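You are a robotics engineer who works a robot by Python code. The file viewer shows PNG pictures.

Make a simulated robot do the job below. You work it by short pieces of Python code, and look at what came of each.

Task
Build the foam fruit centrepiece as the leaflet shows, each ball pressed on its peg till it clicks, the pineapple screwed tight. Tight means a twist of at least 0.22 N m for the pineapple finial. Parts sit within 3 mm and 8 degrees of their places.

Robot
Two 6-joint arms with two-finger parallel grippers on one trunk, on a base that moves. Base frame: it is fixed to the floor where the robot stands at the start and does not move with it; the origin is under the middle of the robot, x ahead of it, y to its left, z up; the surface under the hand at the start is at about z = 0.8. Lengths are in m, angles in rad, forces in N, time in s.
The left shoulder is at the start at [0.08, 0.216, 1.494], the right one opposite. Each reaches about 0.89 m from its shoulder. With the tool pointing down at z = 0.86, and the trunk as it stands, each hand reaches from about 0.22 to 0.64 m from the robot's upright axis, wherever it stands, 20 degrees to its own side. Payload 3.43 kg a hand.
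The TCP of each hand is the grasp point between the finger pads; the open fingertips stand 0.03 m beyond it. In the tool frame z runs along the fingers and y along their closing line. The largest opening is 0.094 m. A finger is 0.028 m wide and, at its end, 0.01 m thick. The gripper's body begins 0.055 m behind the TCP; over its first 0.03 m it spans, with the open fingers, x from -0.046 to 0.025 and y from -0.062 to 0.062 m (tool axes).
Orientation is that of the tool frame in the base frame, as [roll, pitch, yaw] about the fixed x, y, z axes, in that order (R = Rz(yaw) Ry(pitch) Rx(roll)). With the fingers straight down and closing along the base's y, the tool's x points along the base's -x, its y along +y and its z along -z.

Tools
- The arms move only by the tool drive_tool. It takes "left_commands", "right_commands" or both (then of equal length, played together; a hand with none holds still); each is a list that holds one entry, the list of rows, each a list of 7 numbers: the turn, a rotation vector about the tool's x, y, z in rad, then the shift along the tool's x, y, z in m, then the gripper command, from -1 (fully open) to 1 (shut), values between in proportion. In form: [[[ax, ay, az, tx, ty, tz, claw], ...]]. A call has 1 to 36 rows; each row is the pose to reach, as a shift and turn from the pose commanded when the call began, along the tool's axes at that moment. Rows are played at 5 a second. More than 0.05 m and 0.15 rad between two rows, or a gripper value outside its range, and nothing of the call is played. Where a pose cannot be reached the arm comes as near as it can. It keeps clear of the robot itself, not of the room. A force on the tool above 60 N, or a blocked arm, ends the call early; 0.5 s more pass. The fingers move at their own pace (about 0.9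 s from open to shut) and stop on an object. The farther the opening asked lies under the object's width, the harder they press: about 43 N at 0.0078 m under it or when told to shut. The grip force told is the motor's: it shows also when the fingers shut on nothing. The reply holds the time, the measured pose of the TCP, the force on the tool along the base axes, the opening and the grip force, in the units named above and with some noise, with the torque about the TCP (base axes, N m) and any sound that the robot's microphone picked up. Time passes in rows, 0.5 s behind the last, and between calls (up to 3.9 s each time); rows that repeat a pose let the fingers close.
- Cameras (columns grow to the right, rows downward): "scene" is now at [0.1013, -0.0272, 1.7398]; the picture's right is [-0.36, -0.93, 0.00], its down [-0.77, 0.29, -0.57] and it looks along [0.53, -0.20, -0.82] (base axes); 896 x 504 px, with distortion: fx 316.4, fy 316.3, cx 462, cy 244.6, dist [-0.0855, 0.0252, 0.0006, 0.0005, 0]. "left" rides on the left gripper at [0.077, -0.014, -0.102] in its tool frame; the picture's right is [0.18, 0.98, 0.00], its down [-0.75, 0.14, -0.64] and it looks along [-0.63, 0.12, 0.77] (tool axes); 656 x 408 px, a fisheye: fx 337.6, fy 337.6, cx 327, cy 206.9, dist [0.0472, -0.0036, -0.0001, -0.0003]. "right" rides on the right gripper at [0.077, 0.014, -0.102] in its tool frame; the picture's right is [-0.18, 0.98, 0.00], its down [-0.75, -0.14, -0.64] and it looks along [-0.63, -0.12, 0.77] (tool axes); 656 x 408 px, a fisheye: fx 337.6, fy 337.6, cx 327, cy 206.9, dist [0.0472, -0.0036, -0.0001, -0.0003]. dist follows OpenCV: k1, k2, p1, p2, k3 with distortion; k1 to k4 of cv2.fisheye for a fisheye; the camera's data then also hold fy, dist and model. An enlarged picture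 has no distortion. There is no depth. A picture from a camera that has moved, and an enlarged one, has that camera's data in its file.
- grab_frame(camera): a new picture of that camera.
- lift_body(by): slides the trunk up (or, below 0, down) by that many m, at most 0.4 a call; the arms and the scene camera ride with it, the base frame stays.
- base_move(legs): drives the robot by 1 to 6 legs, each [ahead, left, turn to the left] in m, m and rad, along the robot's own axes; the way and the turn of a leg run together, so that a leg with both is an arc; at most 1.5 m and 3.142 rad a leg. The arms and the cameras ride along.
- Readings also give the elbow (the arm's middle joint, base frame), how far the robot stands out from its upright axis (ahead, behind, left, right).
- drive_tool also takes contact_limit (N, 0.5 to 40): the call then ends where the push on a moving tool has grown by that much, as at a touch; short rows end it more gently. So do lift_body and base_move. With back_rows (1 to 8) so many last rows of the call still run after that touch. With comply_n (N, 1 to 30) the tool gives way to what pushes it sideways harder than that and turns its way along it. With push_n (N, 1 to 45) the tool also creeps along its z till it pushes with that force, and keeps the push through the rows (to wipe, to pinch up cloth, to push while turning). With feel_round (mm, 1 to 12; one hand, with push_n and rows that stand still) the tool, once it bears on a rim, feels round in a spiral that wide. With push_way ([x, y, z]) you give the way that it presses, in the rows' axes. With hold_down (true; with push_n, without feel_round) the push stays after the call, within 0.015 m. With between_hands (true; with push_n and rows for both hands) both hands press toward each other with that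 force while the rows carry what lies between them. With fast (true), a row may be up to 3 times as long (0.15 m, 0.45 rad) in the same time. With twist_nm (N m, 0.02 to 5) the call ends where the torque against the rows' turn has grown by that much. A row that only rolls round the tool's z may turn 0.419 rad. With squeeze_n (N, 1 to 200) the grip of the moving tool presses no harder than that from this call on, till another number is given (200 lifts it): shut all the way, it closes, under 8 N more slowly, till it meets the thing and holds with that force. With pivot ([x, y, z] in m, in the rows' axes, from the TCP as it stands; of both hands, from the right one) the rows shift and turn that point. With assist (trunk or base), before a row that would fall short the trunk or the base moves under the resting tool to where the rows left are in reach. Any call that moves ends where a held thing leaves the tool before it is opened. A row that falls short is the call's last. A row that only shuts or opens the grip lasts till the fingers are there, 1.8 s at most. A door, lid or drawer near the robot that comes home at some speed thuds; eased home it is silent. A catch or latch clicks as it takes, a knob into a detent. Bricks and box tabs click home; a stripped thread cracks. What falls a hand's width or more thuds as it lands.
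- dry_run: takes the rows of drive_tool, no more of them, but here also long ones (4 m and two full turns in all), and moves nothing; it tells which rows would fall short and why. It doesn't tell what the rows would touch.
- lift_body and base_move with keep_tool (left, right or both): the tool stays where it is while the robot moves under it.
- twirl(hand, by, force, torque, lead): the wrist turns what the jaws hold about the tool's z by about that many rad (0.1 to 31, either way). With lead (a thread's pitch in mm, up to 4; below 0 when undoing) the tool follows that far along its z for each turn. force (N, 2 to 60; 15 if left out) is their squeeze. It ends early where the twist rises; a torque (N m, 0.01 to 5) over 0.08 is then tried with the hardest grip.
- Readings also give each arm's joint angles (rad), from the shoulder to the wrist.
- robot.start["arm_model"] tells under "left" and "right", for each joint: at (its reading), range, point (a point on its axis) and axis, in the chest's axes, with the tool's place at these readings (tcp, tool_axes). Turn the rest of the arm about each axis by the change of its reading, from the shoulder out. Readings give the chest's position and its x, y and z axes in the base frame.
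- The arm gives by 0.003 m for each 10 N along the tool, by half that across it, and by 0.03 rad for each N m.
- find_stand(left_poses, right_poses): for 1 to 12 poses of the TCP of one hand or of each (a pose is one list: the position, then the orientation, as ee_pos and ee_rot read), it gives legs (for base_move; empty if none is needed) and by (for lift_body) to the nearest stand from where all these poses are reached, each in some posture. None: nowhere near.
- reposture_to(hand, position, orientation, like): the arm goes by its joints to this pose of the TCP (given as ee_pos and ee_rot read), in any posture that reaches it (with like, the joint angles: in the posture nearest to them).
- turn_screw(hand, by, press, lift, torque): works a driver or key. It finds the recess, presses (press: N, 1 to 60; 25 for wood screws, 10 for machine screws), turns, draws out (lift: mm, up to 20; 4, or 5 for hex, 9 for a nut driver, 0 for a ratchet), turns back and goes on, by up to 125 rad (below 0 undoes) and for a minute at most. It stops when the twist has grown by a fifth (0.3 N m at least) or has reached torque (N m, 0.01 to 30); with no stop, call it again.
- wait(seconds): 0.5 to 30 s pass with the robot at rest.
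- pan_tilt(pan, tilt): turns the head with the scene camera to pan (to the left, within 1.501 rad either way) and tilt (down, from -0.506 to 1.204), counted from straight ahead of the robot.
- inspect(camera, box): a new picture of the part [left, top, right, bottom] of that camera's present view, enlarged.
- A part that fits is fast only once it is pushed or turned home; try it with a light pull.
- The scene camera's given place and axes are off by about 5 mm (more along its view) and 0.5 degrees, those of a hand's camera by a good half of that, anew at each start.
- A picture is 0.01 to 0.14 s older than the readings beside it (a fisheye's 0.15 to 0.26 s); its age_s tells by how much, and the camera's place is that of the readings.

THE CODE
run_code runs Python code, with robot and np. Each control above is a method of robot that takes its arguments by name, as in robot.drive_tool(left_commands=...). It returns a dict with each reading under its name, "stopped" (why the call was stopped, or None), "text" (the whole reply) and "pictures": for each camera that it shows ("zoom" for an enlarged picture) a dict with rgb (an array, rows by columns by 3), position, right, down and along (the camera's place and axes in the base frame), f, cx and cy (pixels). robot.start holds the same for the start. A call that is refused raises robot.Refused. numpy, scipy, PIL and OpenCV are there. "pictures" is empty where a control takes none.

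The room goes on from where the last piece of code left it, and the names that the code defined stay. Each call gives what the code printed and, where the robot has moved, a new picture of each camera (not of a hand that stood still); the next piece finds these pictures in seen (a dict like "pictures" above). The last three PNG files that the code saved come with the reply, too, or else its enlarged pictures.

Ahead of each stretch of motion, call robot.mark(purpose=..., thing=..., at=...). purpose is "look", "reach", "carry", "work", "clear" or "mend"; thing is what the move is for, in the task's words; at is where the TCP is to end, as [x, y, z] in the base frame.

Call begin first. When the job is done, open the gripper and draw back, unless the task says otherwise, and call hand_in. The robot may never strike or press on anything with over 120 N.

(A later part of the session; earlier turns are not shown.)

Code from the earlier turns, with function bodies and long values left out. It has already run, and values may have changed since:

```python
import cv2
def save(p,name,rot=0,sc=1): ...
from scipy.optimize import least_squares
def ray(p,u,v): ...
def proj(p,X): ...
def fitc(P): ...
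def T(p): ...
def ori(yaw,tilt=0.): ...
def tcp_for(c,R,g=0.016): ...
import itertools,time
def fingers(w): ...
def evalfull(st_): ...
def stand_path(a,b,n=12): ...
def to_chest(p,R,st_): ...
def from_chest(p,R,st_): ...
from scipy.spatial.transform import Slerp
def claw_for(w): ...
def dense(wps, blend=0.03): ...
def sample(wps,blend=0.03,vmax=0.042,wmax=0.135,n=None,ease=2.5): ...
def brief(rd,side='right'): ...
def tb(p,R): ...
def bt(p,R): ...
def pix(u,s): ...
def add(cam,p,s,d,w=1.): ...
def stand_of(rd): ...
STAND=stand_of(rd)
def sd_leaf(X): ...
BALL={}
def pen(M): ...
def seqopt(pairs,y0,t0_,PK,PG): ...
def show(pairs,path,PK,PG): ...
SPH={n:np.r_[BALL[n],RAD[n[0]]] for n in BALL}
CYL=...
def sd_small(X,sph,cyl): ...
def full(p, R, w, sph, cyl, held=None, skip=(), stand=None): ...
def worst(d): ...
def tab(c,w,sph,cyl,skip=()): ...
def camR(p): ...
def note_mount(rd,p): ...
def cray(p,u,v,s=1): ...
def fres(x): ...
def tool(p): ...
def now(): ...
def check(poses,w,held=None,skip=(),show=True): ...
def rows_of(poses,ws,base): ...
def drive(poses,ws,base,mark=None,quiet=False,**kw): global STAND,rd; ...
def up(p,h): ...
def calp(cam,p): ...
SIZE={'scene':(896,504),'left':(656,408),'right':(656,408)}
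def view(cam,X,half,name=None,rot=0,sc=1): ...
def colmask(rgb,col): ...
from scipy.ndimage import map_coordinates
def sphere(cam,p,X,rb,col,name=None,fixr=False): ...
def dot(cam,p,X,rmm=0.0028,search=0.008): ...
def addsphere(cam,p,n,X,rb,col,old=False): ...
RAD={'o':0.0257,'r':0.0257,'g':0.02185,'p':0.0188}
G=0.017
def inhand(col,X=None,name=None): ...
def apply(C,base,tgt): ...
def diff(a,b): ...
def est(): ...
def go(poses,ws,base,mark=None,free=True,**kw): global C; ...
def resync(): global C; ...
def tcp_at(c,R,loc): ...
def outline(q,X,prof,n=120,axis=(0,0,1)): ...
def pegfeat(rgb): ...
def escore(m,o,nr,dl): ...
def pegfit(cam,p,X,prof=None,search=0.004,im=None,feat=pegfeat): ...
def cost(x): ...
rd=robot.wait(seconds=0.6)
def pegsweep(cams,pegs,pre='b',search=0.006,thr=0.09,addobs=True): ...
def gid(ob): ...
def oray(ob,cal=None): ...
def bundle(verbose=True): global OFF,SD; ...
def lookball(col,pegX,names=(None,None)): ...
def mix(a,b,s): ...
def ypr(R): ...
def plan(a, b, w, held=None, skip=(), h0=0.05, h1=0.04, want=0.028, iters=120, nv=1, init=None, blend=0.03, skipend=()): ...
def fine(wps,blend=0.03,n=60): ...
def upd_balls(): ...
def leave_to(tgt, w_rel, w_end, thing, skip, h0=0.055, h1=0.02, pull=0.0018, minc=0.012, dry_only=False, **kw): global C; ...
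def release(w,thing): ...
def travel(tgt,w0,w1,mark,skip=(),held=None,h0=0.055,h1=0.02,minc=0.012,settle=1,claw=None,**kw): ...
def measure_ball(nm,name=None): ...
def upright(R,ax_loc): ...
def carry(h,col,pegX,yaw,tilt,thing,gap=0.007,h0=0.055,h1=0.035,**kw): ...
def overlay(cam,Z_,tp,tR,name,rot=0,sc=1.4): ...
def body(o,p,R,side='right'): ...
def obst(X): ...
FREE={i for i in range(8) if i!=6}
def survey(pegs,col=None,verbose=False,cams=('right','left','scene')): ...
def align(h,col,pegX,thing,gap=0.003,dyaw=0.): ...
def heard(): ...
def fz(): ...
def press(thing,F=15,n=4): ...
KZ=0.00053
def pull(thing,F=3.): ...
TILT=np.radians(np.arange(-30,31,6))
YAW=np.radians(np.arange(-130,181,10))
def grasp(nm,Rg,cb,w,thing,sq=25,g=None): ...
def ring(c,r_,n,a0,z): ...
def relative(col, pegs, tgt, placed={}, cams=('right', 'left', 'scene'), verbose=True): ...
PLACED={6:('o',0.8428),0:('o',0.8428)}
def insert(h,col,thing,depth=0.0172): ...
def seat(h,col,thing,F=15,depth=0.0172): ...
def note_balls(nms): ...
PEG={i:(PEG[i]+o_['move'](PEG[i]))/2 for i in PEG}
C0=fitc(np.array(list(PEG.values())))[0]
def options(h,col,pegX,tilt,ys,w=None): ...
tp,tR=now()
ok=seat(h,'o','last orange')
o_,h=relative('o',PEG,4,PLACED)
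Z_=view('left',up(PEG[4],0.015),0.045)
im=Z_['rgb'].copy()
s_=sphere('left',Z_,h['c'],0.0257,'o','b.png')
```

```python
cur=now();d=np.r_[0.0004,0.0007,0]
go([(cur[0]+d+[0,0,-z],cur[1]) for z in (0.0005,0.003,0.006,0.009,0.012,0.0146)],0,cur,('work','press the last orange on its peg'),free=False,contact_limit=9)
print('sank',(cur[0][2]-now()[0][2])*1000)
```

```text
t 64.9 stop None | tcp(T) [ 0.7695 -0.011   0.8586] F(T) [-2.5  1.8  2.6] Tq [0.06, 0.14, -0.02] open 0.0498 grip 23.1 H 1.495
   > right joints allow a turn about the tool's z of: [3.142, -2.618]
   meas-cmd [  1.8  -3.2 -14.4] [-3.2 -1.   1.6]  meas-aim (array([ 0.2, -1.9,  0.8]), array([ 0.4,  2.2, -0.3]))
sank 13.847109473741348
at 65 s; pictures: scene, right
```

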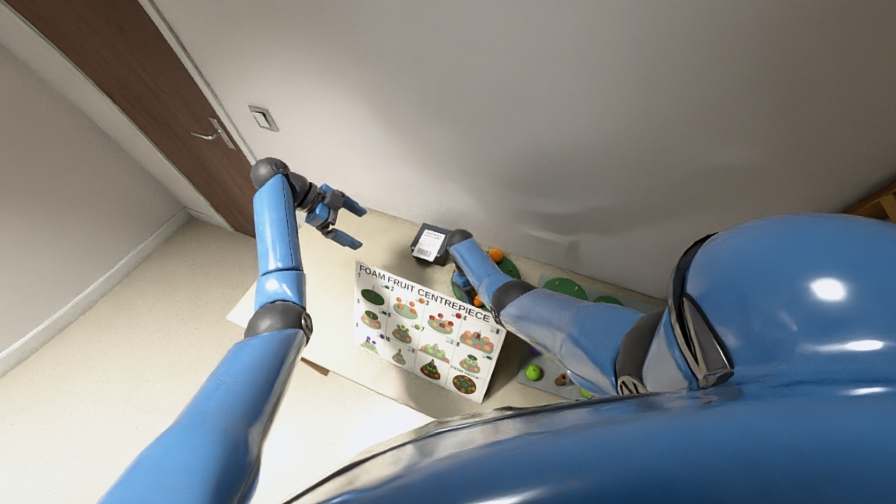

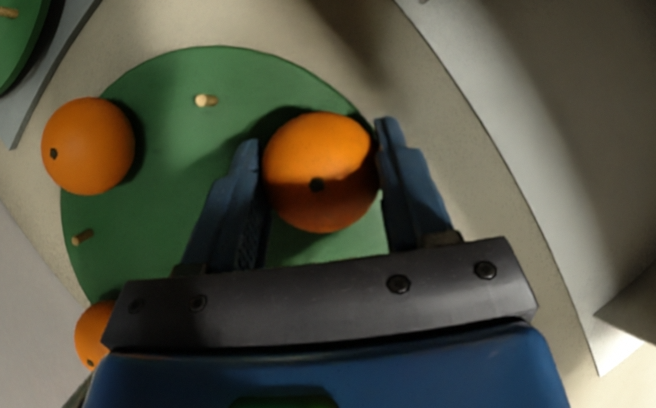

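```python
if press('last orange'): print(pull('last orange'))
o_,h=relative('o',PEG,4,PLACED);save(h['Z'],'a.png')
```

```text
t 65.9 stop None | tcp(T) [ 0.7693 -0.0098  0.8573] F(T) [-3.6 -2.5 17.1] Tq [0.02, 0.23, -0.03] open 0.0498 grip 22.8 H 1.4944
   > right joints allow a turn about the tool's z of: [3.142, -2.618]
   > heard: snap
sank 1.1 mean F [-2.5 -0.8 12.9]
   meas-cmd [  3.   -3.7 -23.2] [0.6 0.6 2.8]  meas-aim (array([ 0. , -1.5, -7.6]), array([7.9, 0.4, 3. ]))
pull F [ 0.2 -0.  -4.4] [-0.7 -0.9 -4.6] rise 3.0 
(np.float64(-4.6), np.float64(3.0393316681424087))
right:held left:1,3,7,B0,B2,held scene:7,B0 | plate [ 2.8 -3.4] 0.73 cams [ 0.3 -0.4  0.6 -0.2  0.2  0.7 -0.1  0.1 -0. ] maxres 1.7
off [-0.6  1.1] +- [0.6 0.9] gap -14.7 axis [0.014 0.011] loc [ 0.1  0.2 15.3]
at 67 s; pictures: scene, a.png
```

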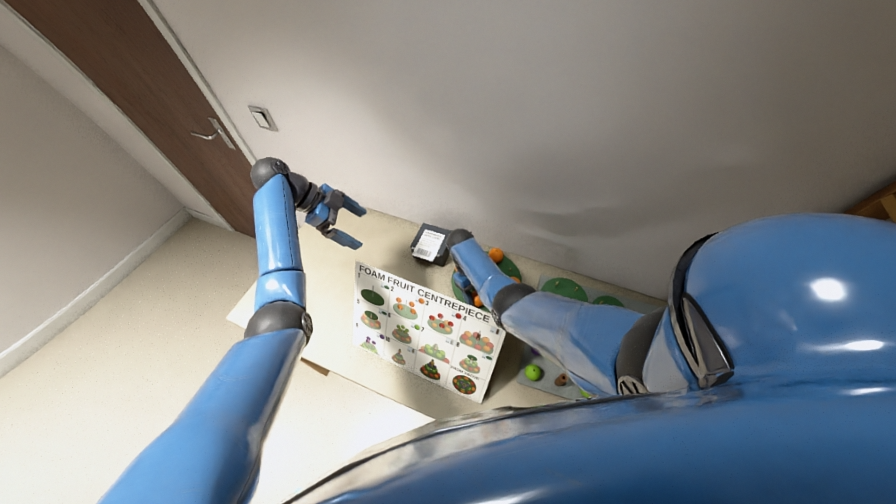

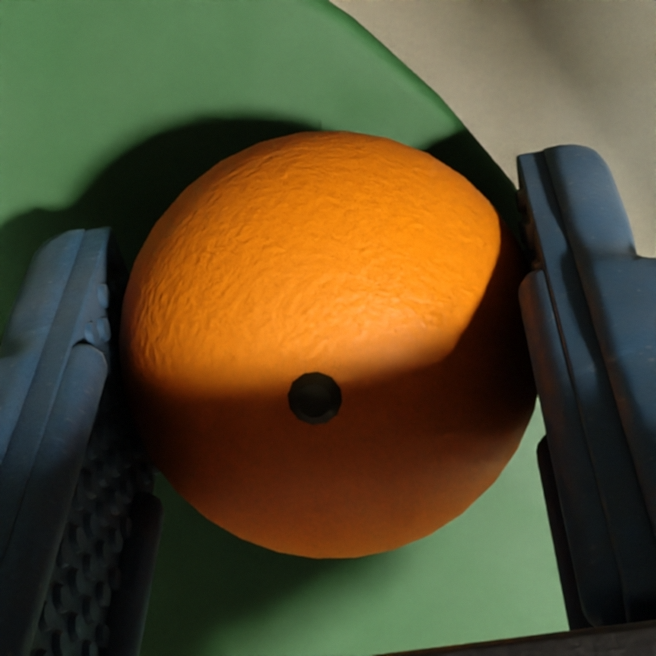

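```python
cur=now()
go([(up(cur[0],-z),cur[1]) for z in (0.002,0.004,0.0047)],0,cur,('work','set the plate back down after the pull'),free=False)
release(0.064,'last orange');FREE.discard(4);PLACED[4]=('o',0.8428)
for _ in range(2):
    o_,_h=relative(None,PEG,4,PLACED);PEG={i:o_['move'](PEG[i]) for i in PEG}
def upd_plate():
    global C0
    C0=fitc(np.array(list(PEG.values())))[0];CYL['rod'][:2]=C0;CYL['plate'][:2]=C0
    for i in PLACED: SPH['B%d'%i]=np.r_[PEG[i][:2],0.843,0.0257]
    print('plate',C0,np.degrees(np.arctan2(*(PEG[0][:2]-C0)[::-1])))
upd_plate()
peg0=[np.r_[PEG[i][:2],0.8428] for i in range(8)]
for H_ in (1.494,1.46,1.43):
    keep=STAND;STAND=STAND[:3]+(H_,)
    M=tab(peg0[1],0.062,{str(j):np.r_[peg0[j],0.0257] for j in range(8) if j!=1},CYL);STAND=keep
    print(H_,' '.join('%4d@%-4d'%(max(-99,round(M[i].max()*1000)),round(np.degrees(YAW[M[i].argmax()]))) for i in range(len(TILT))))
for t in (12,15,18):
  for y in (-10,0,10,20,30,60,70,80):
    R_=ori(np.radians(y),np.radians(t));d_=full(tcp_for(peg0[1],R_,G),R_,0.062,SPH,CYL);print(t,y,sorted([(round(float(v),3),n) for n,v in d_.items()])[:4])
```

```text
t 67.9 stop None | tcp(T) [ 0.7685 -0.0111  0.8578] F(T) [-3.1 -1.6  0.9] Tq [0.06, 0.11, -0.05] open 0.0498 grip 22.7 H 1.4955
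   > right joints allow a turn about the tool's z of: [3.142, -2.618]
   meas-cmd [  2.5  -2.7 -20.3] [-3.9 -1.5  1.4]  meas-aim (array([-0.5,  1. ,  2.9]), array([-4.5, -2.1, -1.4]))
   meas-cmd [  3.   -2.3 -20.6] [-4.  -2.1  1.7]  meas-aim (array([ 0.5,  0.5, -0.3]), array([-0.1, -0.6,  0.3]))
released 0.064 [0.1 0.2 0.5] None
right:5,7,B6,B4 left:1,3,7,B0,B2 scene:7,B0 | plate [ 2.1 -2.1] 0.41 cams [ 0.1 -0.1  0.3  0.2  0.2  0.6  0.1 -0.4  0. ] maxres 1.0
right:5,7,B6,B4 left:1,3,7,B0,B2 scene:7,B0 | plate [ 0.2 -0.1] 0.01 cams [-0.   0.1  0.3  0.1  0.2  0.5  0.  -0.3  0. ] maxres 0.8
plate [ 0.8546 -0.0188] -1.245483452792599
1.494   10@-100   12@-110   11@170    10@-110  -99@-130  -99@-130  -99@-130   10@10     11@-10    12@70     10@80  
1.46   10@-100   14@150    19@150    21@160    12@-80   -99@-130   17@-20    23@-20    24@-30    14@-30    10@80  
1.43    9@-80    11@-80    20@130    26@130    25@120    27@-40    25@-60    26@-50    20@-50    11@100     9@100 
12 -10 [(-1.0, 'reach')]
12 0 [(0.007, 'ext'), (0.009, 'f:B0'), (0.023, 'h:rod'), (0.048, 'printer')]
12 10 [(0.01, 'f:B0'), (0.014, 'ext'), (0.033, 'h:rod'), (0.043, 'f:B2')]
12 20 [(0.01, 'f:B0'), (0.018, 'ext'), (0.028, 'f:B2'), (0.033, 'h:rod')]
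12 30 [(0.007, 'f:B0'), (0.013, 'f:B2'), (0.021, 'ext'), (0.023, 'h:rod')]
12 60 [(0.001, 'h:rod'), (0.009, 'f:B2'), (0.015, 'ext'), (0.017, 'f:B0')]
12 70 [(0.008, 'ext'), (0.011, 'f:B2'), (0.014, 'h:rod'), (0.026, 'wall')]
12 80 [(-1.0, 'reach')]
15 -10 [(0.006, 'ext'), (0.013, 'f:B0'), (0.019, 'h:rod'), (0.041, 'printer')]
15 0 [(0.009, 'f:B0'), (0.017, 'ext'), (0.017, 'h:rod'), (0.046, 'printer')]
15 10 [(0.011, 'f:B0'), (0.025, 'ext'), (0.026, 'h:rod'), (0.042, 'f:B2')]
15 20 [(0.01, 'f:B0'), (0.026, 'f:B2'), (0.027, 'h:rod'), (0.031, 'ext')]
15 30 [(0.006, 'f:B0'), (0.012, 'f:B2'), (0.024, 'h:rod'), (0.034, 'ext')]
15 60 [(0.005, 'h:rod'), (0.009, 'f:B2'), (0.015, 'f:B0'), (0.027, 'ext')]
15 70 [(0.011, 'f:B2'), (0.018, 'ext'), (0.018, 'h:rod'), (0.028, 'wall')]
15 80 [(0.008, 'ext'), (0.01, 'f:B2'), (0.025, 'h:rod'), (0.026, 'wall')]
18 -10 [(0.012, 'ext'), (0.012, 'f:B0'), (0.019, 'h:rod'), (0.039, 'printer')]
18 0 [(0.009, 'f:B0'), (0.012, 'h:rod'), (0.025, 'ext'), (0.044, 'leaf')]
18 10 [(0.011, 'f:B0'), (0.019, 'h:rod'), (0.035, 'leaf'), (0.036, 'ext')]
18 20 [(0.01, 'f:B0'), (0.021, 'h:rod'), (0.025, 'f:B2'), (0.03, 'leaf')]
18 30 [(0.006, 'f:B0'), (0.011, 'f:B2'), (0.017, 'h:rod'), (0.028, 'leaf')]
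18 60 [(0.009, 'f:B2'), (0.01, 'h:rod'), (0.014, 'f:B0'), (0.033, 'wall')]
18 70 [(0.011, 'f:B2'), (0.022, 'h:rod'), (0.027, 'ext'), (0.029, 'f:B0')]
18 80 [(0.01, 'f:B2'), (0.015, 'ext'), (0.019, 'h:rod'), (0.027, 'wall')]
at 69 s; pictures: scene, right, 1237_zoom.png, 1239_zoom.png, 1241_zoom.png
```

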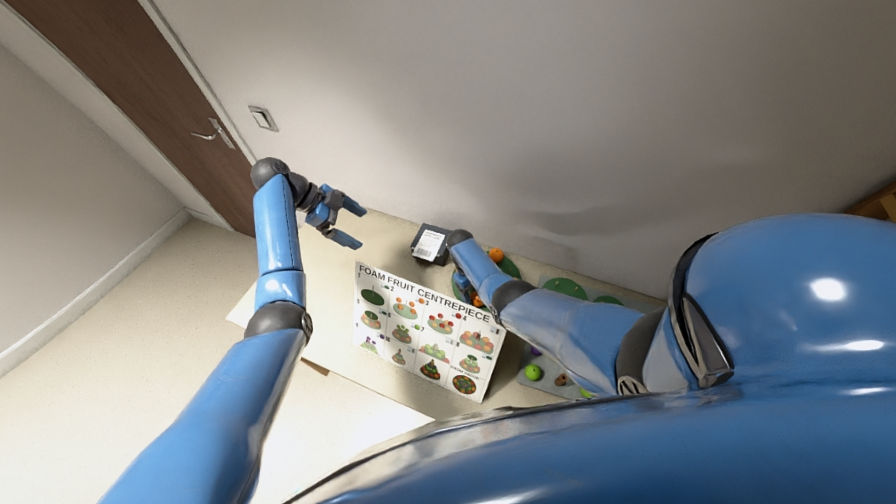

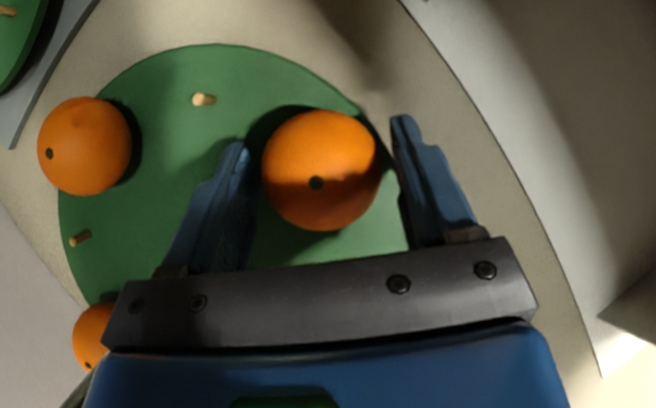

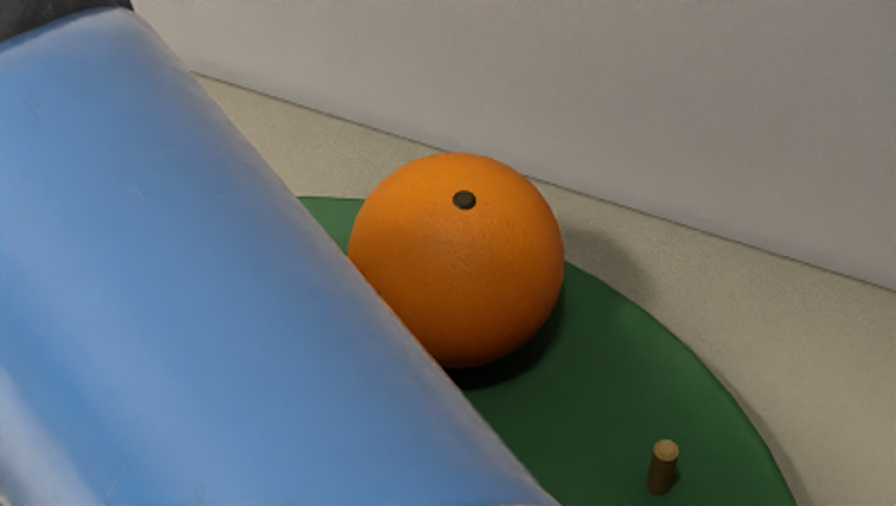

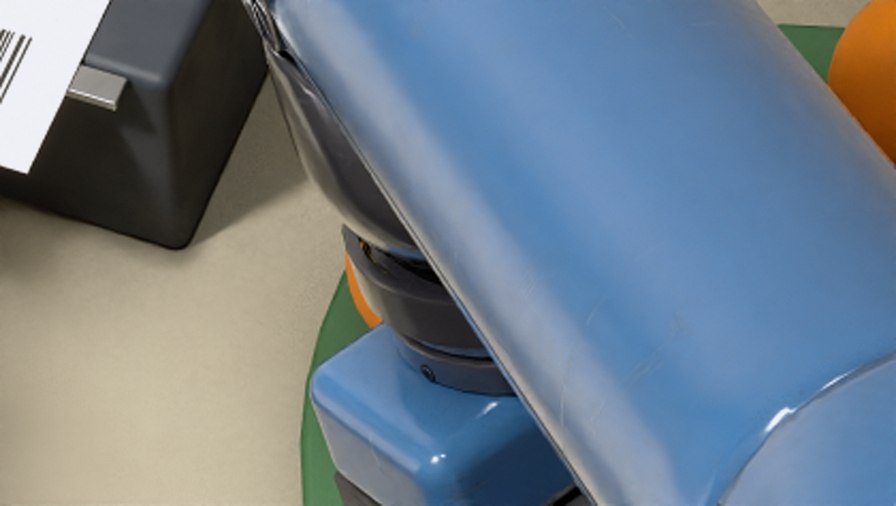

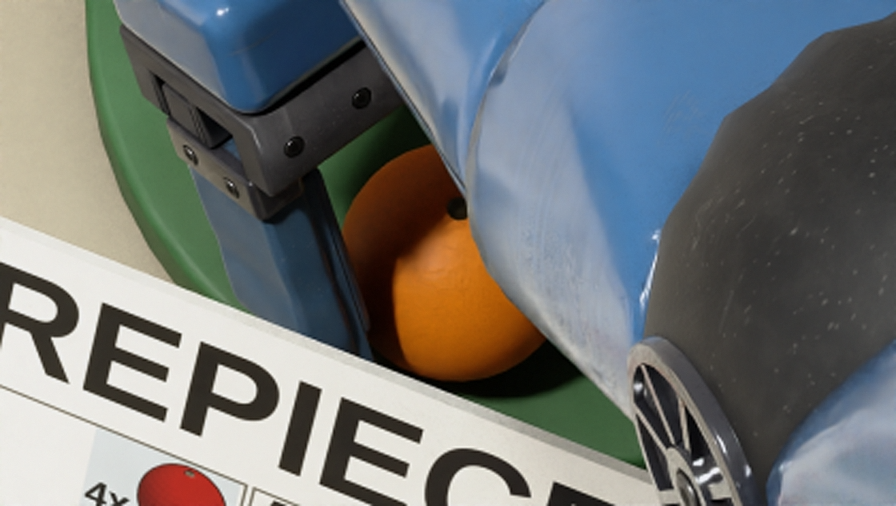

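```python
PG={i:tab(peg0[i],0.057,{str(j):np.r_[peg0[j],0.0257] for j in range(8) if j!=i},CYL) for i in FREE}
PK={n:tab(BALL[n],0.068,{m:v for m,v in SPH.items() if m!=n and m[0]!='B'},CYL) for n in ('r1','r2','r3','r4')}
bo=[]
for rp in itertools.permutations(['r1','r2','r3','r4']):
    for ro in itertools.permutations([1,3,5,7]):
        pairs=list(zip(rp,ro));bo.append(seqopt(pairs,np.radians(60),np.radians(-24),PK,PG)+(pairs,))
bo.sort(key=lambda x:x[0])
for b_ in bo[:4]: print(b_[0]);show(b_[2],b_[1],PK,PG)
for n,M in [('peg%d'%i,PG[i]) for i in PG]+sorted(PK.items()):
    print('%-5s'%n,' '.join('%4d@%-4d'%(max(-99,round(M[i].max()*1000)),round(np.degrees(YAW[M[i].argmax()]))) for i in range(len(TILT))))
```

```text
6.0510602410955885
('r4', 5, -24, 60, -30) 0.021 0.031
('r2', 1, -18, -50, -100) 0.031 0.015
('r3', 3, 12, -90, -120) 0.024 0.024
('r1', 7, -18, -130, -130) 0.029 0.033
6.065364856034928
('r1', 7, 0, 20, 20) 0.031 0.029
('r2', 5, -24, -40, -40) 0.03 0.034
('r4', 3, 12, -90, -120) 0.023 0.024
('r3', 1, 18, -80, 10) 0.025 0.016
6.079213748898564
('r4', 5, -24, 60, -30) 0.021 0.031
('r2', 1, -18, -50, -110) 0.031 0.016
('r1', 7, -12, -130, -120) 0.032 0.029
('r3', 3, 12, -90, -120) 0.024 0.024
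6.146711750315938
('r2', 5, -24, -40, -40) 0.03 0.034
('r4', 3, 12, -90, -120) 0.023 0.024
('r3', 1, 18, -80, 10) 0.025 0.016
('r1', 7, 0, 20, 20) 0.031 0.029
peg1    15@-100   15@-100   16@-110   14@-120  -99@-130  -99@-130  -99@-130   14@20     16@10     15@80     15@80  
peg3    -4@-70     6@-20    16@-20    27@20     15@40     -3@-120   14@-120   24@-120   16@160     6@160    -4@110 
peg5    29@-50    35@-50    28@-60    16@-60     5@-60    -8@-130    5@120    16@120    28@120    36@130    36@130 
peg7    29@-130   35@-130   33@-120   29@-120   24@-110   32@30     34@40     34@40     35@50     38@50     35@50  
r1      36@-40    40@-40    43@-40    45@-40    47@-40    34@-130   36@-130   35@-130   33@180    33@180    33@180 
r2      29@-40    30@-40    32@-40    27@-50     6@-60   -14@-130    6@120    24@150    26@170    26@170    26@170 
r3      23@90     15@60     11@50      2@50     -5@40      8@-90    16@-90    24@-90    25@-80    25@-80    23@-90 
r4      23@90     21@60     19@50      9@50      3@40     15@-90    23@-90    23@-90    23@-90    23@-90    23@-90
at 69 s; pictures: none, as the robot has not moved
```

```python
def pull(thing,F=2.):
    cur=now();f0=np.clip(0.7*fz()[2]+0.3*T(rd['right_force'])[2],0,16);z=(f0+F)*KZ
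    go([(up(cur[0],z*s),cur[1]) for s in(0.55,1,1,1)],0,cur,('work','light pull on the %s'%thing),free=False,quiet=True)
    rise=(now()[0][2]-cur[0][2])*1000;print('pull',round(z*1000,1),'F',fz().round(1),T(rd['right_force']).round(1),'rise',round(rise,1),heard());return (fz()[2]+T(rd['right_force'])[2])/2,rise
nm='r1';Rg=ori(np.radians(20),0)
travel((up(tcp_for(BALL[nm],Rg,G),0.045),Rg),0.064,0.068,('reach','first red'),skip=('B4',),want=0.026,nv=2,iters=300,h0=0.06,init=[0.08,0.05,0.04,0,-0.1, 0.08,0,0.02,0,0.0])
cb=measure_ball(nm,'a.png');note_balls(['r2','g2','g3','g4','p3'])
o_,_=relative(None,PEG,7,PLACED,cams=('left','scene'))
```

```text
via [ 0.086  0.111  0.02   0.066 -0.143  0.044 -0.047 -0.008 -0.1    0.018] cost 0.848
clear (0.017, 'leaf') [(0.018, 'leaf'), (0.017, 'leaf'), (0.017, 'leaf'), (0.018, 'leaf'), (0.019, 'h:rod')]
rows 18
t 72.5 stop None | tcp(T) [ 0.701  -0.4671  0.8949] F(T) [ 0.7 -0.5  0. ] Tq [-0.04, 0.01, 0.0] open 0.068 grip 0.0 H 1.4955
   > right joints allow a turn about the tool's z of: [4.014, -1.92]
   meas-cmd [ 3.6 -0.5  2.5] [-8.8 -3.9  1.4]  meas-aim (array([ 2.6, -0.5,  1.5]), array([-5.5, -2. ,  1.5]))
r1 by size [ 0.6982 -0.4687  0.8329] by height [ 0.6986 -0.4686  0.832 ] prior [ 0.6987 -0.468   0.832 ] n 180 dot [ 0.6986 -0.4688  0.8579]
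r2 [ 5.3 -5.4  0. ] 113
g2 [-0.1 -0.6  0. ] 161
g3 [-0.5 -0.6  0. ] 180
g4 [-0.2 -0.7  0. ] 180
left:1,3,7,B6,B0,B2,B4 scene:1,3,5,7,B6,B0,B2,B4 | plate [-0.2 -0. ] -0.02 cams [ 0.2  0.6  0.4 -0.1 -0.3  0.5] maxres 0.7
at 73 s; pictures: scene, right, a.png
```

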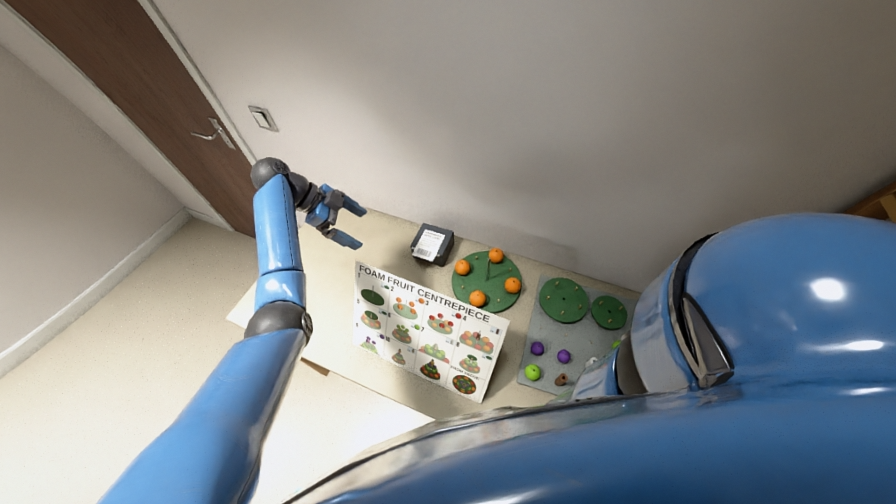

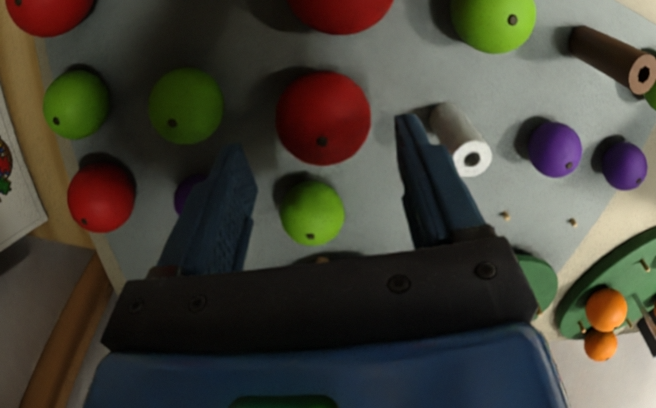

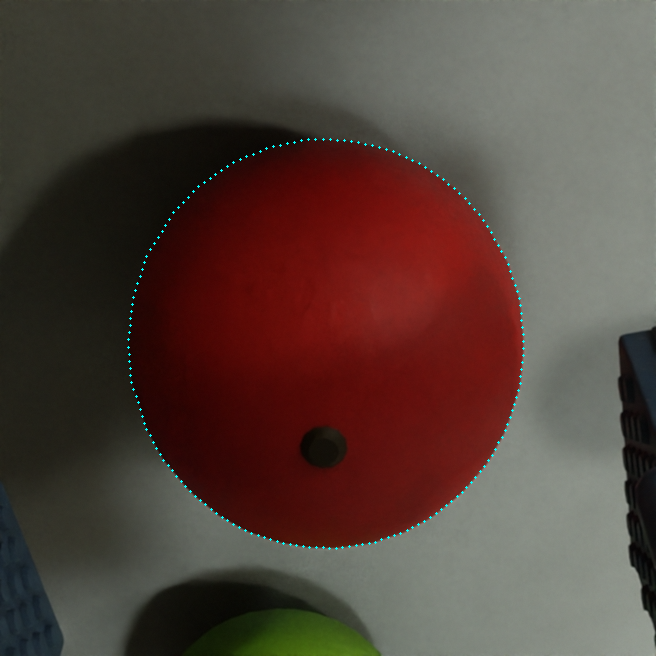

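```python
h=grasp(nm,Rg,cb,0.068,'first red')
options(h,'r',PEG[7],0,range(10,61,10),0.06)
carry(h,'r',PEG[7],30,0,'first red to its peg',gap=0.010,h1=0.055,want=0.026)
o_,h=relative('r',PEG,7,PLACED);save(h['Z'],'a.png');Z_=view('left',h['c'],0.07,'b.png',2)
```

```text
clear (0.027, 'self') []
t 75.2 stop None | tcp(T) [ 0.6967 -0.4695  0.8495] F(T) [-0.5 -0.8  1.5] Tq [-0.01, -0.01, -0.02] open 0.0488 grip 24.5 H 1.4955
   > right joints allow a turn about the tool's z of: [4.014, -1.92]
   meas-cmd [ 4.  -0.3  2.4] [-7.   0.7  5.1]  meas-aim (array([ 0.2,  0.5, -0. ]), array([1.7, 4.6, 3.6]))
held [ 0.7001 -0.4673  0.8336] loc [-1.8  0.2 16.4] axis [-0.0047  0.0083  1.0038] 143
10 [(0.02, 'f:B0'), (0.034, 'h:rod'), (0.041, 'wall'), (0.053, 'leaf')]
20 [(0.03, 'h:rod'), (0.032, 'f:B0'), (0.038, 'wall'), (0.054, 'leaf')]
30 [(0.033, 'h:rod'), (0.036, 'wall'), (0.045, 'f:B0'), (0.054, 'ext')]
40 [(0.032, 'wall'), (0.035, 'h:rod'), (0.05, 'f:wall'), (0.053, 'ext')]
50 [(0.027, 'wall'), (0.035, 'h:rod'), (0.045, 'f:wall'), (0.047, 'f:B6')]
60 [(0.024, 'wall'), (0.032, 'h:rod'), (0.034, 'f:B6'), (0.043, 'f:wall')]
seat (0.033, 'h:rod')
via [ 0.011 -0.062 -0.016 -0.014 -0.01 ] cost 0.562
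clear (0.025, 'self') []
rows 17
t 78.7 stop None | tcp(T) [ 0.9131 -0.0828  0.8883] F(T) [0.6 0.4 0. ] Tq [-0.03, -0.02, -0.02] open 0.0488 grip 24.9 H 1.4955
   > right joints allow a turn about the tool's z of: [2.967, -2.793]
   meas-cmd [-0.2  0.6 -0.1] [-6.  -3.8  2.4]  meas-aim (array([-1.6,  0.7,  0.9]), array([-2. , -1.4,  2.7]))
right:1,3,held left:1,3,7,B6,B0,B2,B4 scene:1,3,5,B6,B0,B2,B4 | plate [-1.  -1.5] -0.0 cams [-0.3 -0.7 -1.   0.7  1.1  0.4  0.3  1.1  0.7] maxres 1.6
off [-0.2  2.9] +- [0.7 0.7] gap 11.7 axis [-0.007  0.001] loc [-1.9  0.2 16.5]
at 79 s; pictures: scene, right, a.png, b.png
```

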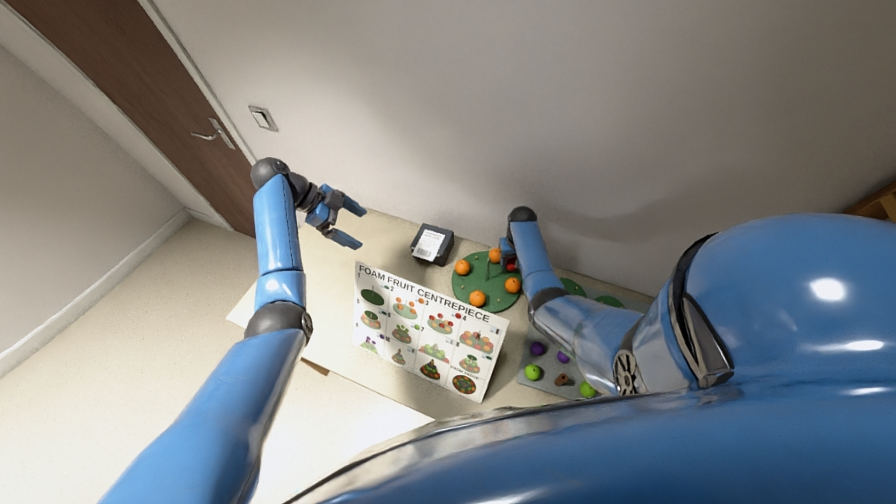

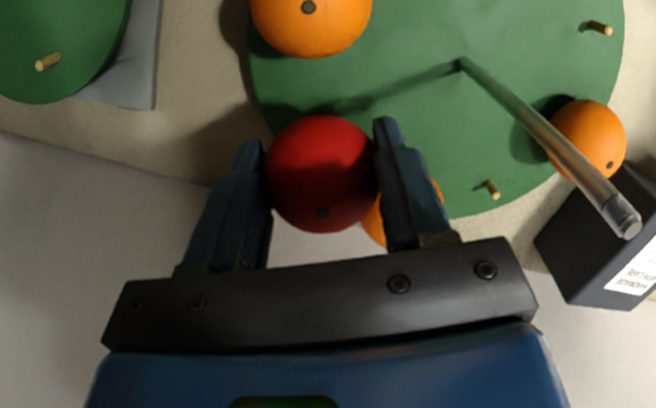

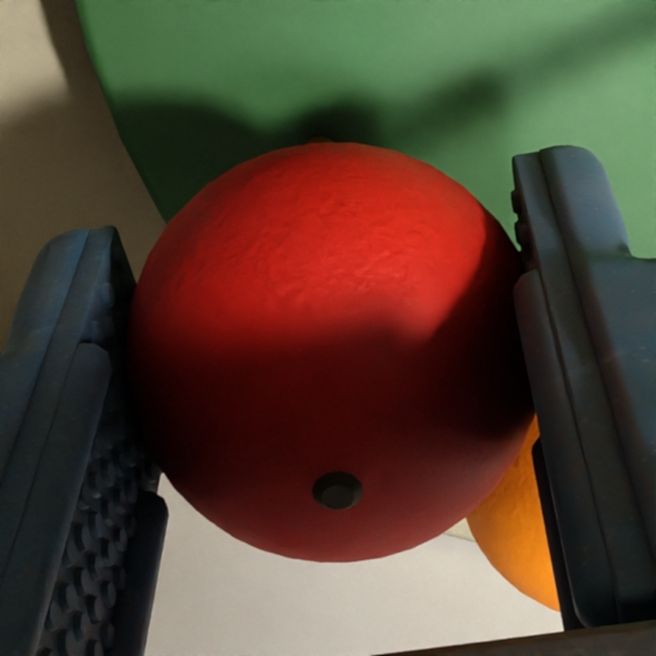

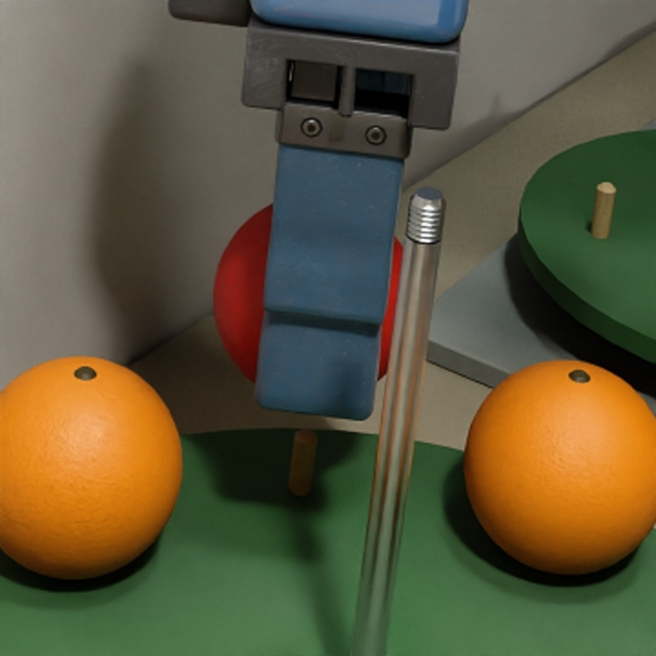

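```python
_sphere=sphere
def sphere_fix(cam,p,X,rb,col):
    # known distance: fit only the direction, good also for a short arc
    q=calp(cam,p);o=q['position'];d=np.array(X)-o;D_=np.linalg.norm(d);d/=D_;a=np.arcsin(rb/D_);m=colmask(p['rgb'],col);H_,W_=m.shape
    rgbf=cv2.GaussianBlur(p['rgb'].astype(np.float32),(0,0),0.8)
    for it,span in enumerate((0.22,0.08)):
        e1=np.cross(d,[0.3,0.2,1]);e1/=np.linalg.norm(e1);e2=np.cross(d,e1);E=[];aa=a*np.linspace(1-span,1+span,121)
        for ph in np.linspace(0,2*np.pi,180,endpoint=False):
            dirs=np.cos(aa)[:,None]*d+np.sin(aa)[:,None]*(np.cos(ph)*e1+np.sin(ph)*e2);uv=proj(q,o+dirs)
            if uv.min()<1 or uv[:,0].max()>W_-2 or uv[:,1].max()>H_-2: continue
            pr=map_coordinates(m,[uv[:,1],uv[:,0]],order=1);hi,lo=pr[:12].mean(),pr[-12:].mean()
            if hi-lo<0.15 or hi<0.25: continue
            j=np.argmax(pr<(hi+lo)/2)
            c3=np.stack([map_coordinates(rgbf[...,c_],[uv[:,1],uv[:,0]],order=1) for c_ in range(3)],1);g_=np.linalg.norm(np.gradient(c3,axis=0),axis=1)
            w_=max(3,int(4/np.linalg.norm(uv[1]-uv[0])));a0=max(0,j-w_);gg=g_[a0:j+w_+1];gg=np.maximum(gg-0.5*gg.max(),0);E.append(dirs[int(round(a0+(gg*np.arange(len(gg))).sum()/gg.sum()))])
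        if len(E)<25: return None
        E=np.array(E);sig=1.0/p['f'];g=np.arange(-span*a,span*a,sig*0.7);GX,GY=np.meshgrid(g,g);Dg=d+GX.ravel()[:,None]*e1+GY.ravel()[:,None]*e2;Dg/=np.linalg.norm(Dg,axis=1)[:,None]
        r_=np.arccos(np.clip(Dg@E.T,-1,1))-a;d=Dg[(np.exp(-0.5*(r_/sig)**2).sum(1)-0.5*(r_>4*sig).sum(1)).argmax()]
        inl=np.abs(np.arccos(np.clip(E@d,-1,1))-a)<2*sig
        if inl.sum()<20: return None
        s=least_squares(lambda x:(np.arccos(np.clip(E[inl]@((d+x[0]*e1+x[1]*e2)/np.linalg.norm(d+x[0]*e1+x[1]*e2)),-1,1))-a)/sig,[0,0],x_scale=sig)
        d=d+s.x[0]*e1+s.x[1]*e2;d/=np.linalg.norm(d)
    ev=np.linalg.eigvalsh(s.jac.T@s.jac*sig**2)
    return dict(o=o,d=d,a=a,n=int(inl.sum()),c=o+d*D_,uv=proj(q,o+d),cond=ev[0])
import inspect as _i
def relative(col,pegs,tgt,placed={},cams=('right','left','scene'),verbose=True):
    rows=[];rhs=[];nC=len(cams);N=6+3*nC;X0=pegs[tgt] if not isinstance(tgt,np.ndarray) else tgt;txt=[]
    def eq(J,b,sg): rows.append(J/sg);rhs.append(np.atleast_1d(b)/sg)
    def feature(k_,o,d,X,sg):
        M=np.eye(3)-np.outer(d,d);J=np.zeros((3,N));J[:,3:5]=M[:,:2];J[:,5]=M@np.cross([0,0,1],X-X0);J[:,6+3*k_:9+3*k_]=M;eq(J,M@(o-X),np.hypot(sg,0.004*np.linalg.norm(X-X0)))
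    h=inhand(col) if col else None
    for k_,cam in enumerate(cams):
        f=robot.grab_frame(camera=cam)['pictures'][cam];q=calp(cam,f);W_,H_=SIZE[cam];used=[]
        def vis(X):
            if (X-q['position'])@q['along']<0.02: return False
            u,v=proj(q,X);return 2<u<W_-2 and 2<v<H_-2
        for i,X in pegs.items():
            if i in placed or not vis(X): continue
            Z_=view(cam,up(X,-0.008),0.022);f_=pegfit(cam,Z_,X,search=0.004)
            if f_ is None or f_['score']<0.085 or np.abs(f_['shift']).max()>3.9: continue
            o,d=ray(calp(cam,Z_),*f_['uv']);feature(k_,o,d,X,0.0003 if f_['score']>0.105 else 0.0006);used.append(str(i))
        for i,(c_,z_) in placed.items():
            X=np.r_[pegs[i][:2],z_]
            if not vis(X): continue
            Z_=view(cam,X,RAD[c_]*1.6);s_=sphere_fix(cam,Z_,X,RAD[c_],c_)
            if s_ is None or s_['n']<60 or s_['cond']<12 or np.linalg.norm(np.cross(s_['d'],X-s_['o']))>0.004: continue
            feature(k_,s_['o'],s_['d'],X,0.0005);used.append('B%s'%i)
        if col:
            s_=h['s'] if cam=='right' else sphere_fix(cam,view(cam,h['c'],0.04),h['c'],RAD[col],col)
            if s_ is not None and s_['n']>35 and s_.get('cond',99)>4 and np.linalg.norm(np.cross(s_['d'],h['c']-s_['o']))<0.0045:
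                M=np.eye(3)-np.outer(s_['d'],s_['d']);J=np.zeros((3,N));J[:,:3]=M;J[:,6+3*k_:9+3*k_]=M;eq(J,M@s_['o'],0.0002 if cam=='right' else 0.0004);used.append('held')
                if cam=='right': J=np.zeros((1,N));J[0,:3]=s_['d'];J[0,6+3*k_:9+3*k_]=s_['d'];eq(J,s_['d']@s_['c'],0.001)
        J=np.zeros((3,N));J[:,6+3*k_:9+3*k_]=np.eye(3);eq(J,np.zeros(3),{'right':0.0008,'left':0.0015,'scene':0.001}[cam]);txt.append(cam+':'+','.join(used))
    J=np.zeros((3,N));J[:,3:6]=np.diag([1,1,0.1]);eq(J,np.zeros(3),0.002)
    if not col: J=np.zeros((3,N));J[:,:3]=np.eye(3);eq(J,np.zeros(3),1.)
    A=np.vstack(rows);b=np.concatenate(rhs);w=np.ones(len(b))
    for _ in range(4): x=np.linalg.lstsq(A*w[:,None],b*w,rcond=None)[0];r_=A@x-b;w=1/np.sqrt(np.maximum(1,np.abs(r_)/2))
    cov=np.linalg.inv(A.T@A);L=np.zeros((2,N));L[:,:2]=np.eye(2);L[:,3:5]=-np.eye(2)
    out=dict(shift=np.r_[x[3:5],0],turn=x[5],move=lambda X:X+np.r_[x[3:5],0]+x[5]*np.cross([0,0,1],X-X0),cam=x[6:])
    if verbose: print(' '.join(txt),'| plate',(x[3:5]*1000).round(1),round(np.degrees(x[5]),2),'cams',(x[6:]*1000).round(1),'maxres',round(np.abs(r_).max(),1))
    if col:
        off=x[:3]-X0-out['shift'];h['off']=off;h['cb']=x[:3]+x[6:9];h['peg']=h['cb']-off
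        print('off',(off[:2]*1000).round(1),'+-',(np.sqrt(np.diag(L@cov@L.T))*1000).round(1),'gap',round((off[2]-RAD[col])*1000,1),'axis',None if h['axis'] is None else h['axis'][:2].round(3),'loc',(h['loc']*1000).round(1))
    return out,h
o_,h=relative('r',PEG,7,PLACED);m0=now()
rd=robot.wait(seconds=0.5);print(diff(now(),m0))
o_,h=relative('r',PEG,7,PLACED);save(h['Z'],'a.png')
```

```text
right:1,3,B6,held left:1,3,7,B6,B0,B2,B4 scene:1,3,5,B6,B0,B2,B4,held | plate [-1.1 -1. ] -0.08 cams [-0.5 -0.6 -1.2  0.6  0.7  0.5  0.2  0.3  0.5] maxres 1.8
off [-0.2  2. ] +- [0.6 0.4] gap 12.3 axis [-0.008  0.002] loc [-1.8  0.2 16.4]
(array([-0.3,  0.3, -0. ]), array([-1. ,  0. ,  0.1]))
right:1,3,B6,B2,held left:1,3,7,B6,B0,B2,B4,held scene:1,3,5,B6,B0,B2,B4,held | plate [-0.9 -0.3] -0.01 cams [-0.6 -0.2  0.5  0.9  0.8  0.2  0.3 -0.1  0.6] maxres 0.8
off [0.3 1.6] +- [0.4 0.3] gap 9.7 axis [-0.008  0.004] loc [-1.8  0.2 16.4]
at 79 s; pictures: scene, a.png
```

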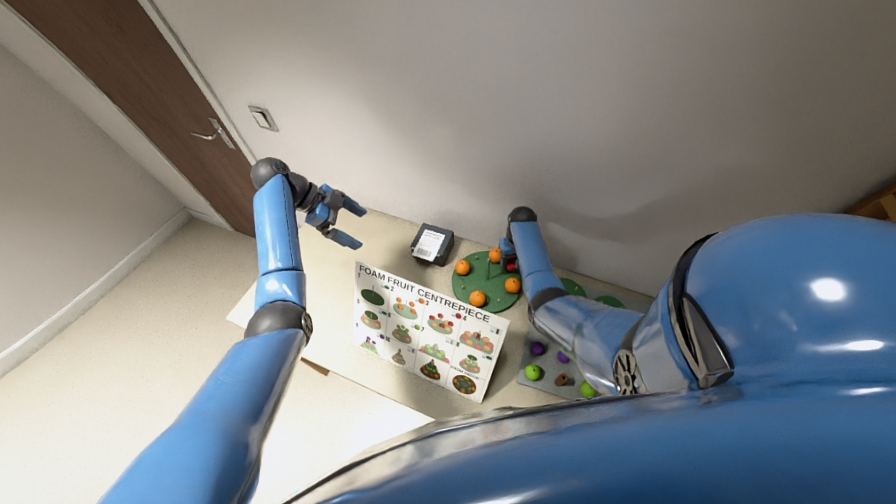

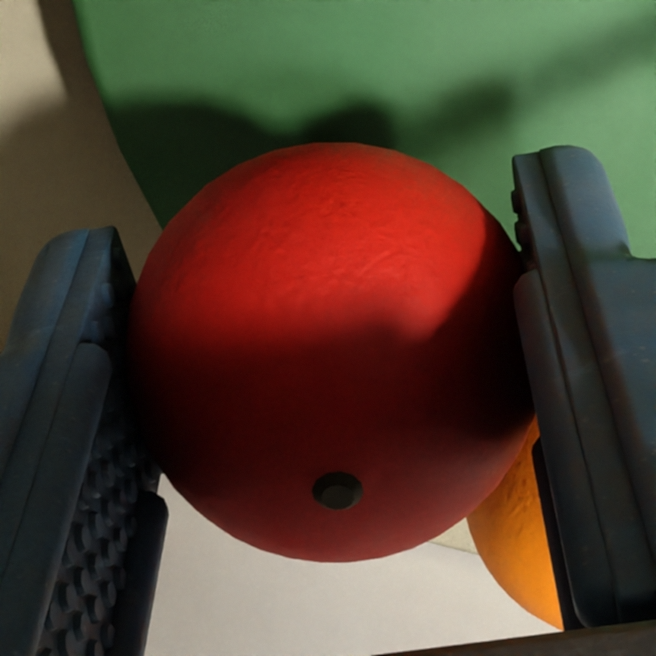

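```python
def sample(wps,blend=0.03,vmax=0.042,wmax=0.135,n=None,ease=2.5,ease1=4.0):
    Pd,Rd,par=dense(wps,blend)
    ds=np.maximum(np.linalg.norm(np.diff(Pd,axis=0),axis=1)/vmax,(Rd[:-1].inv()*Rd[1:]).magnitude()/wmax)
    c=np.r_[0,np.cumsum(ds)];tot=c[-1]
    if n is None: n=max(2,int(np.ceil(tot+min((ease+ease1)/2,tot*1.2+0.6))))
    sc=min(1,n/(ease+ease1));tt=np.linspace(0,n,20*n+1);ss=lambda x:np.sin(np.clip(x,0,1)*np.pi/2)**2
    v=ss(tt/(ease*sc))*ss((n-tt)/(ease1*sc));x=np.r_[0,np.cumsum((v[1:]+v[:-1])/2)];x=x/x[-1]*tot
    idx=np.interp(x[20::20],c,np.arange(len(c)));sl=Slerp(np.arange(len(c)),Rd)
    return [(np.array([np.interp(i,np.arange(len(c)),Pd[:,j]) for j in range(3)]),sl(min(i,len(c)-1)).as_matrix()) for i in idx]
ok=seat(h,'r','first red',F=13);print(ok)
o_,h=relative('r',PEG,7,PLACED);save(h['Z'],'a.png')
```

```text
t 80.8 stop None | tcp(T) [ 0.912  -0.0846  0.8614] F(T) [ 2.  -0.3  2.7] Tq [0.18, -0.13, -0.01] open 0.0488 grip 24.6 H 1.4955
   > right joints allow a turn about the tool's z of: [2.967, -2.793]
   > heard: snap
   meas-cmd [ 0.8  0.9 -1.3] [-2.5 -7.1  0.7]  meas-aim (array([ 1.2,  0.2, -1.3]), array([ 4.5, -3.4, -1.8]))
still to go mm -1.3
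   meas-cmd [-1.3  1.5 -2.7] [-4.7 -4.4 -1.4]  meas-aim (array([-2.1,  0.6, -1.4]), array([-2.2,  2.7, -2.1]))
pull 2.5 F [ 0.3 -0.4 -3.9] [-0.  -1.1 -3.3] rise 1.1 
True
right:1,B6,B2,held left:1,3,B6,B0,B2,B4,held scene:1,3,5,B6,B0,B2,B4,held | plate [-1.8  0. ] -0.39 cams [-0.6  0.5  0.3  0.2  0.2  1.1  0.4 -0.9  0.7] maxres 0.9
off [-0.1 -0.1] +- [0.4 0.3] gap -17.2 axis [-0.012 -0.004] loc [-1.8  0.2 16.4]
at 82 s; pictures: scene, right, a.png
```

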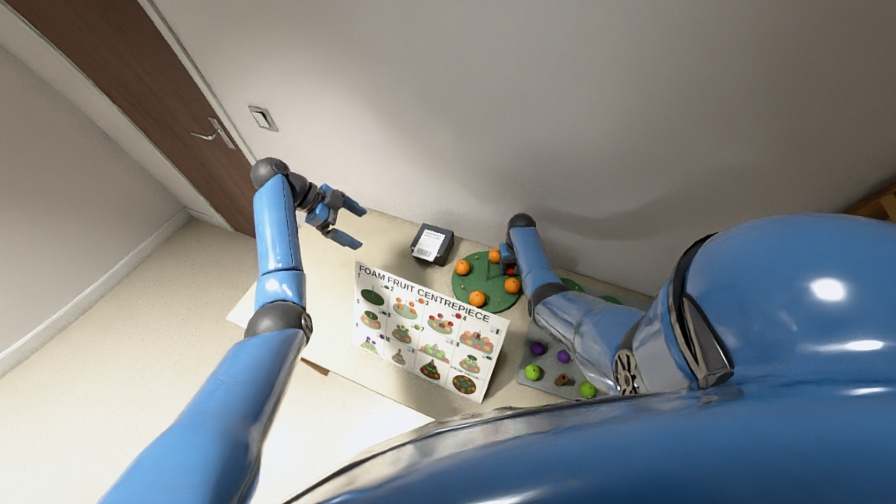

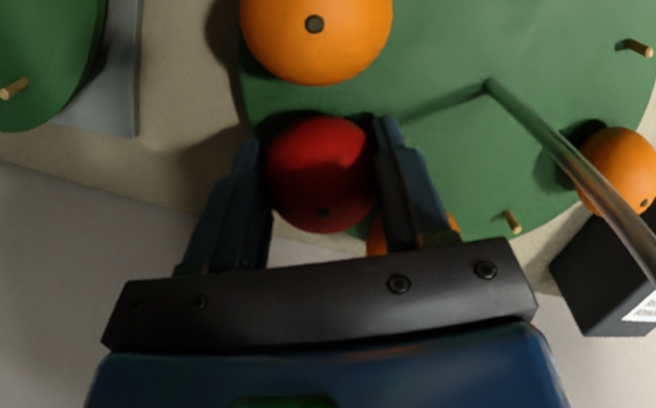

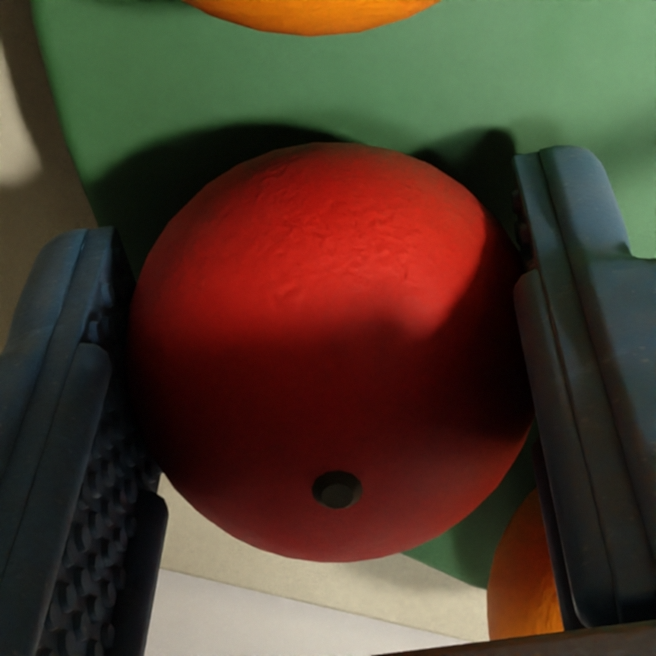

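```python
pull.__defaults__=(1.4,)
def done_ball(i,col,thing,w):
    release(w,thing);FREE.discard(i);PLACED[i]=(col,0.8428);upd_plate()
def refresh(tgt):
    global PEG
    o_,_=relative(None,PEG,tgt,PLACED,cams=('left','scene'));PEG={i:o_['move'](PEG[i]) for i in PEG};upd_plate()
done_ball(7,'r','first red',0.06)
nm='r2';Rg=ori(np.radians(-40),np.radians(-24))
travel((up(tcp_for(BALL[nm],Rg,G),0.045),Rg),0.06,0.068,('reach','second red'),skip=('B7',),want=0.026,iters=200,h0=0.06)
cb=measure_ball(nm,'a.png');refresh(5)
h=grasp(nm,Rg,cb,0.068,'second red')
options(h,'r',PEG[5],-24,range(-70,-19,10),0.06)
```

```text
meas-cmd [0.8 0.2 0.4] [-4.6 -4.4  2.3]  meas-aim (array([ 2.1, -1.3,  3.1]), array([ 0.1, -0. ,  3.7]))
released 0.0598 [-0.5 -0.5 -0.7] None
plate [ 0.8546 -0.0188] -1.245483452792599
via [-0.067 -0.179 -0.05  -0.476  0.067] cost 0.83
clear (0.016, 'q6') [(0.019, 'q6'), (0.016, 'q6')]
rows 19
t 86.7 stop None | tcp(T) [ 0.6333 -0.4788  0.8919] F(T) [-1.1 -0.3  0.6] Tq [-0.01, 0.0, 0.01] open 0.0677 grip 0.0 H 1.4935
   > right joints allow a turn about the tool's z of: [2.967, -2.793]
   meas-cmd [ 3. -2.  1.] [-12.2  -4.5   0.7]  meas-aim (array([ 1.7, -2.1, -0.2]), array([-7.6, -1.6,  0.8]))
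r2 by size [ 0.6274 -0.4732  0.8337] by height [ 0.6274 -0.4735  0.832 ] prior [ 0.6268 -0.4724  0.832 ] n 180 dot [ 0.6273 -0.4735  0.8579]
left:1,3,B6,B0,B2,B4,B7 scene:1,3,5,B6,B0,B2,B4,B7 | plate [-1.1  0.1] -0.2 cams [-0.   0.6  0.1 -0.3 -0.3  0.2] maxres 0.7
plate [ 0.8537 -0.0189] -1.4445249404888012
clear (0.029, 'q6') []
t 89.4 stop None | tcp(T) [ 0.6315 -0.4745  0.8498] F(T) [0.1 0.1 0.5] Tq [-0.01, 0.02, -0.02] open 0.0501 grip 25.4 H 1.4935
   > right joints allow a turn about the tool's z of: [2.967, -2.793]
   meas-cmd [ 1.6 -1.1  2.7] [-10.3   0.    1.8]  meas-aim (array([-1.6,  1.4,  1.8]), array([1.9, 4.5, 1. ]))
held [ 0.6257 -0.4718  0.8351] loc [ 0.1  0.1 17.1] axis [0.0033 0.0057 1.0039] 146
-70 [(0.019, 'f:B6'), (0.04, 'leaf'), (0.041, 'h:B6'), (0.054, 'h:rod')]
-60 [(0.032, 'f:B6'), (0.036, 'h:B6'), (0.039, 'leaf'), (0.045, 'h:rod')]
-50 [(0.033, 'h:B6'), (0.037, 'h:rod'), (0.037, 'leaf'), (0.042, 'f:B6')]
-40 [(0.033, 'h:B6'), (0.034, 'h:rod'), (0.035, 'leaf'), (0.044, 'f:B4')]
-30 [(0.031, 'f:B4'), (0.031, 'h:rod'), (0.032, 'h:B6'), (0.033, 'leaf')]
-20 [(0.019, 'f:B4'), (0.025, 'h:rod'), (0.03, 'leaf'), (0.033, 'h:B6')]
at 89 s; pictures: scene, right, a.png
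```

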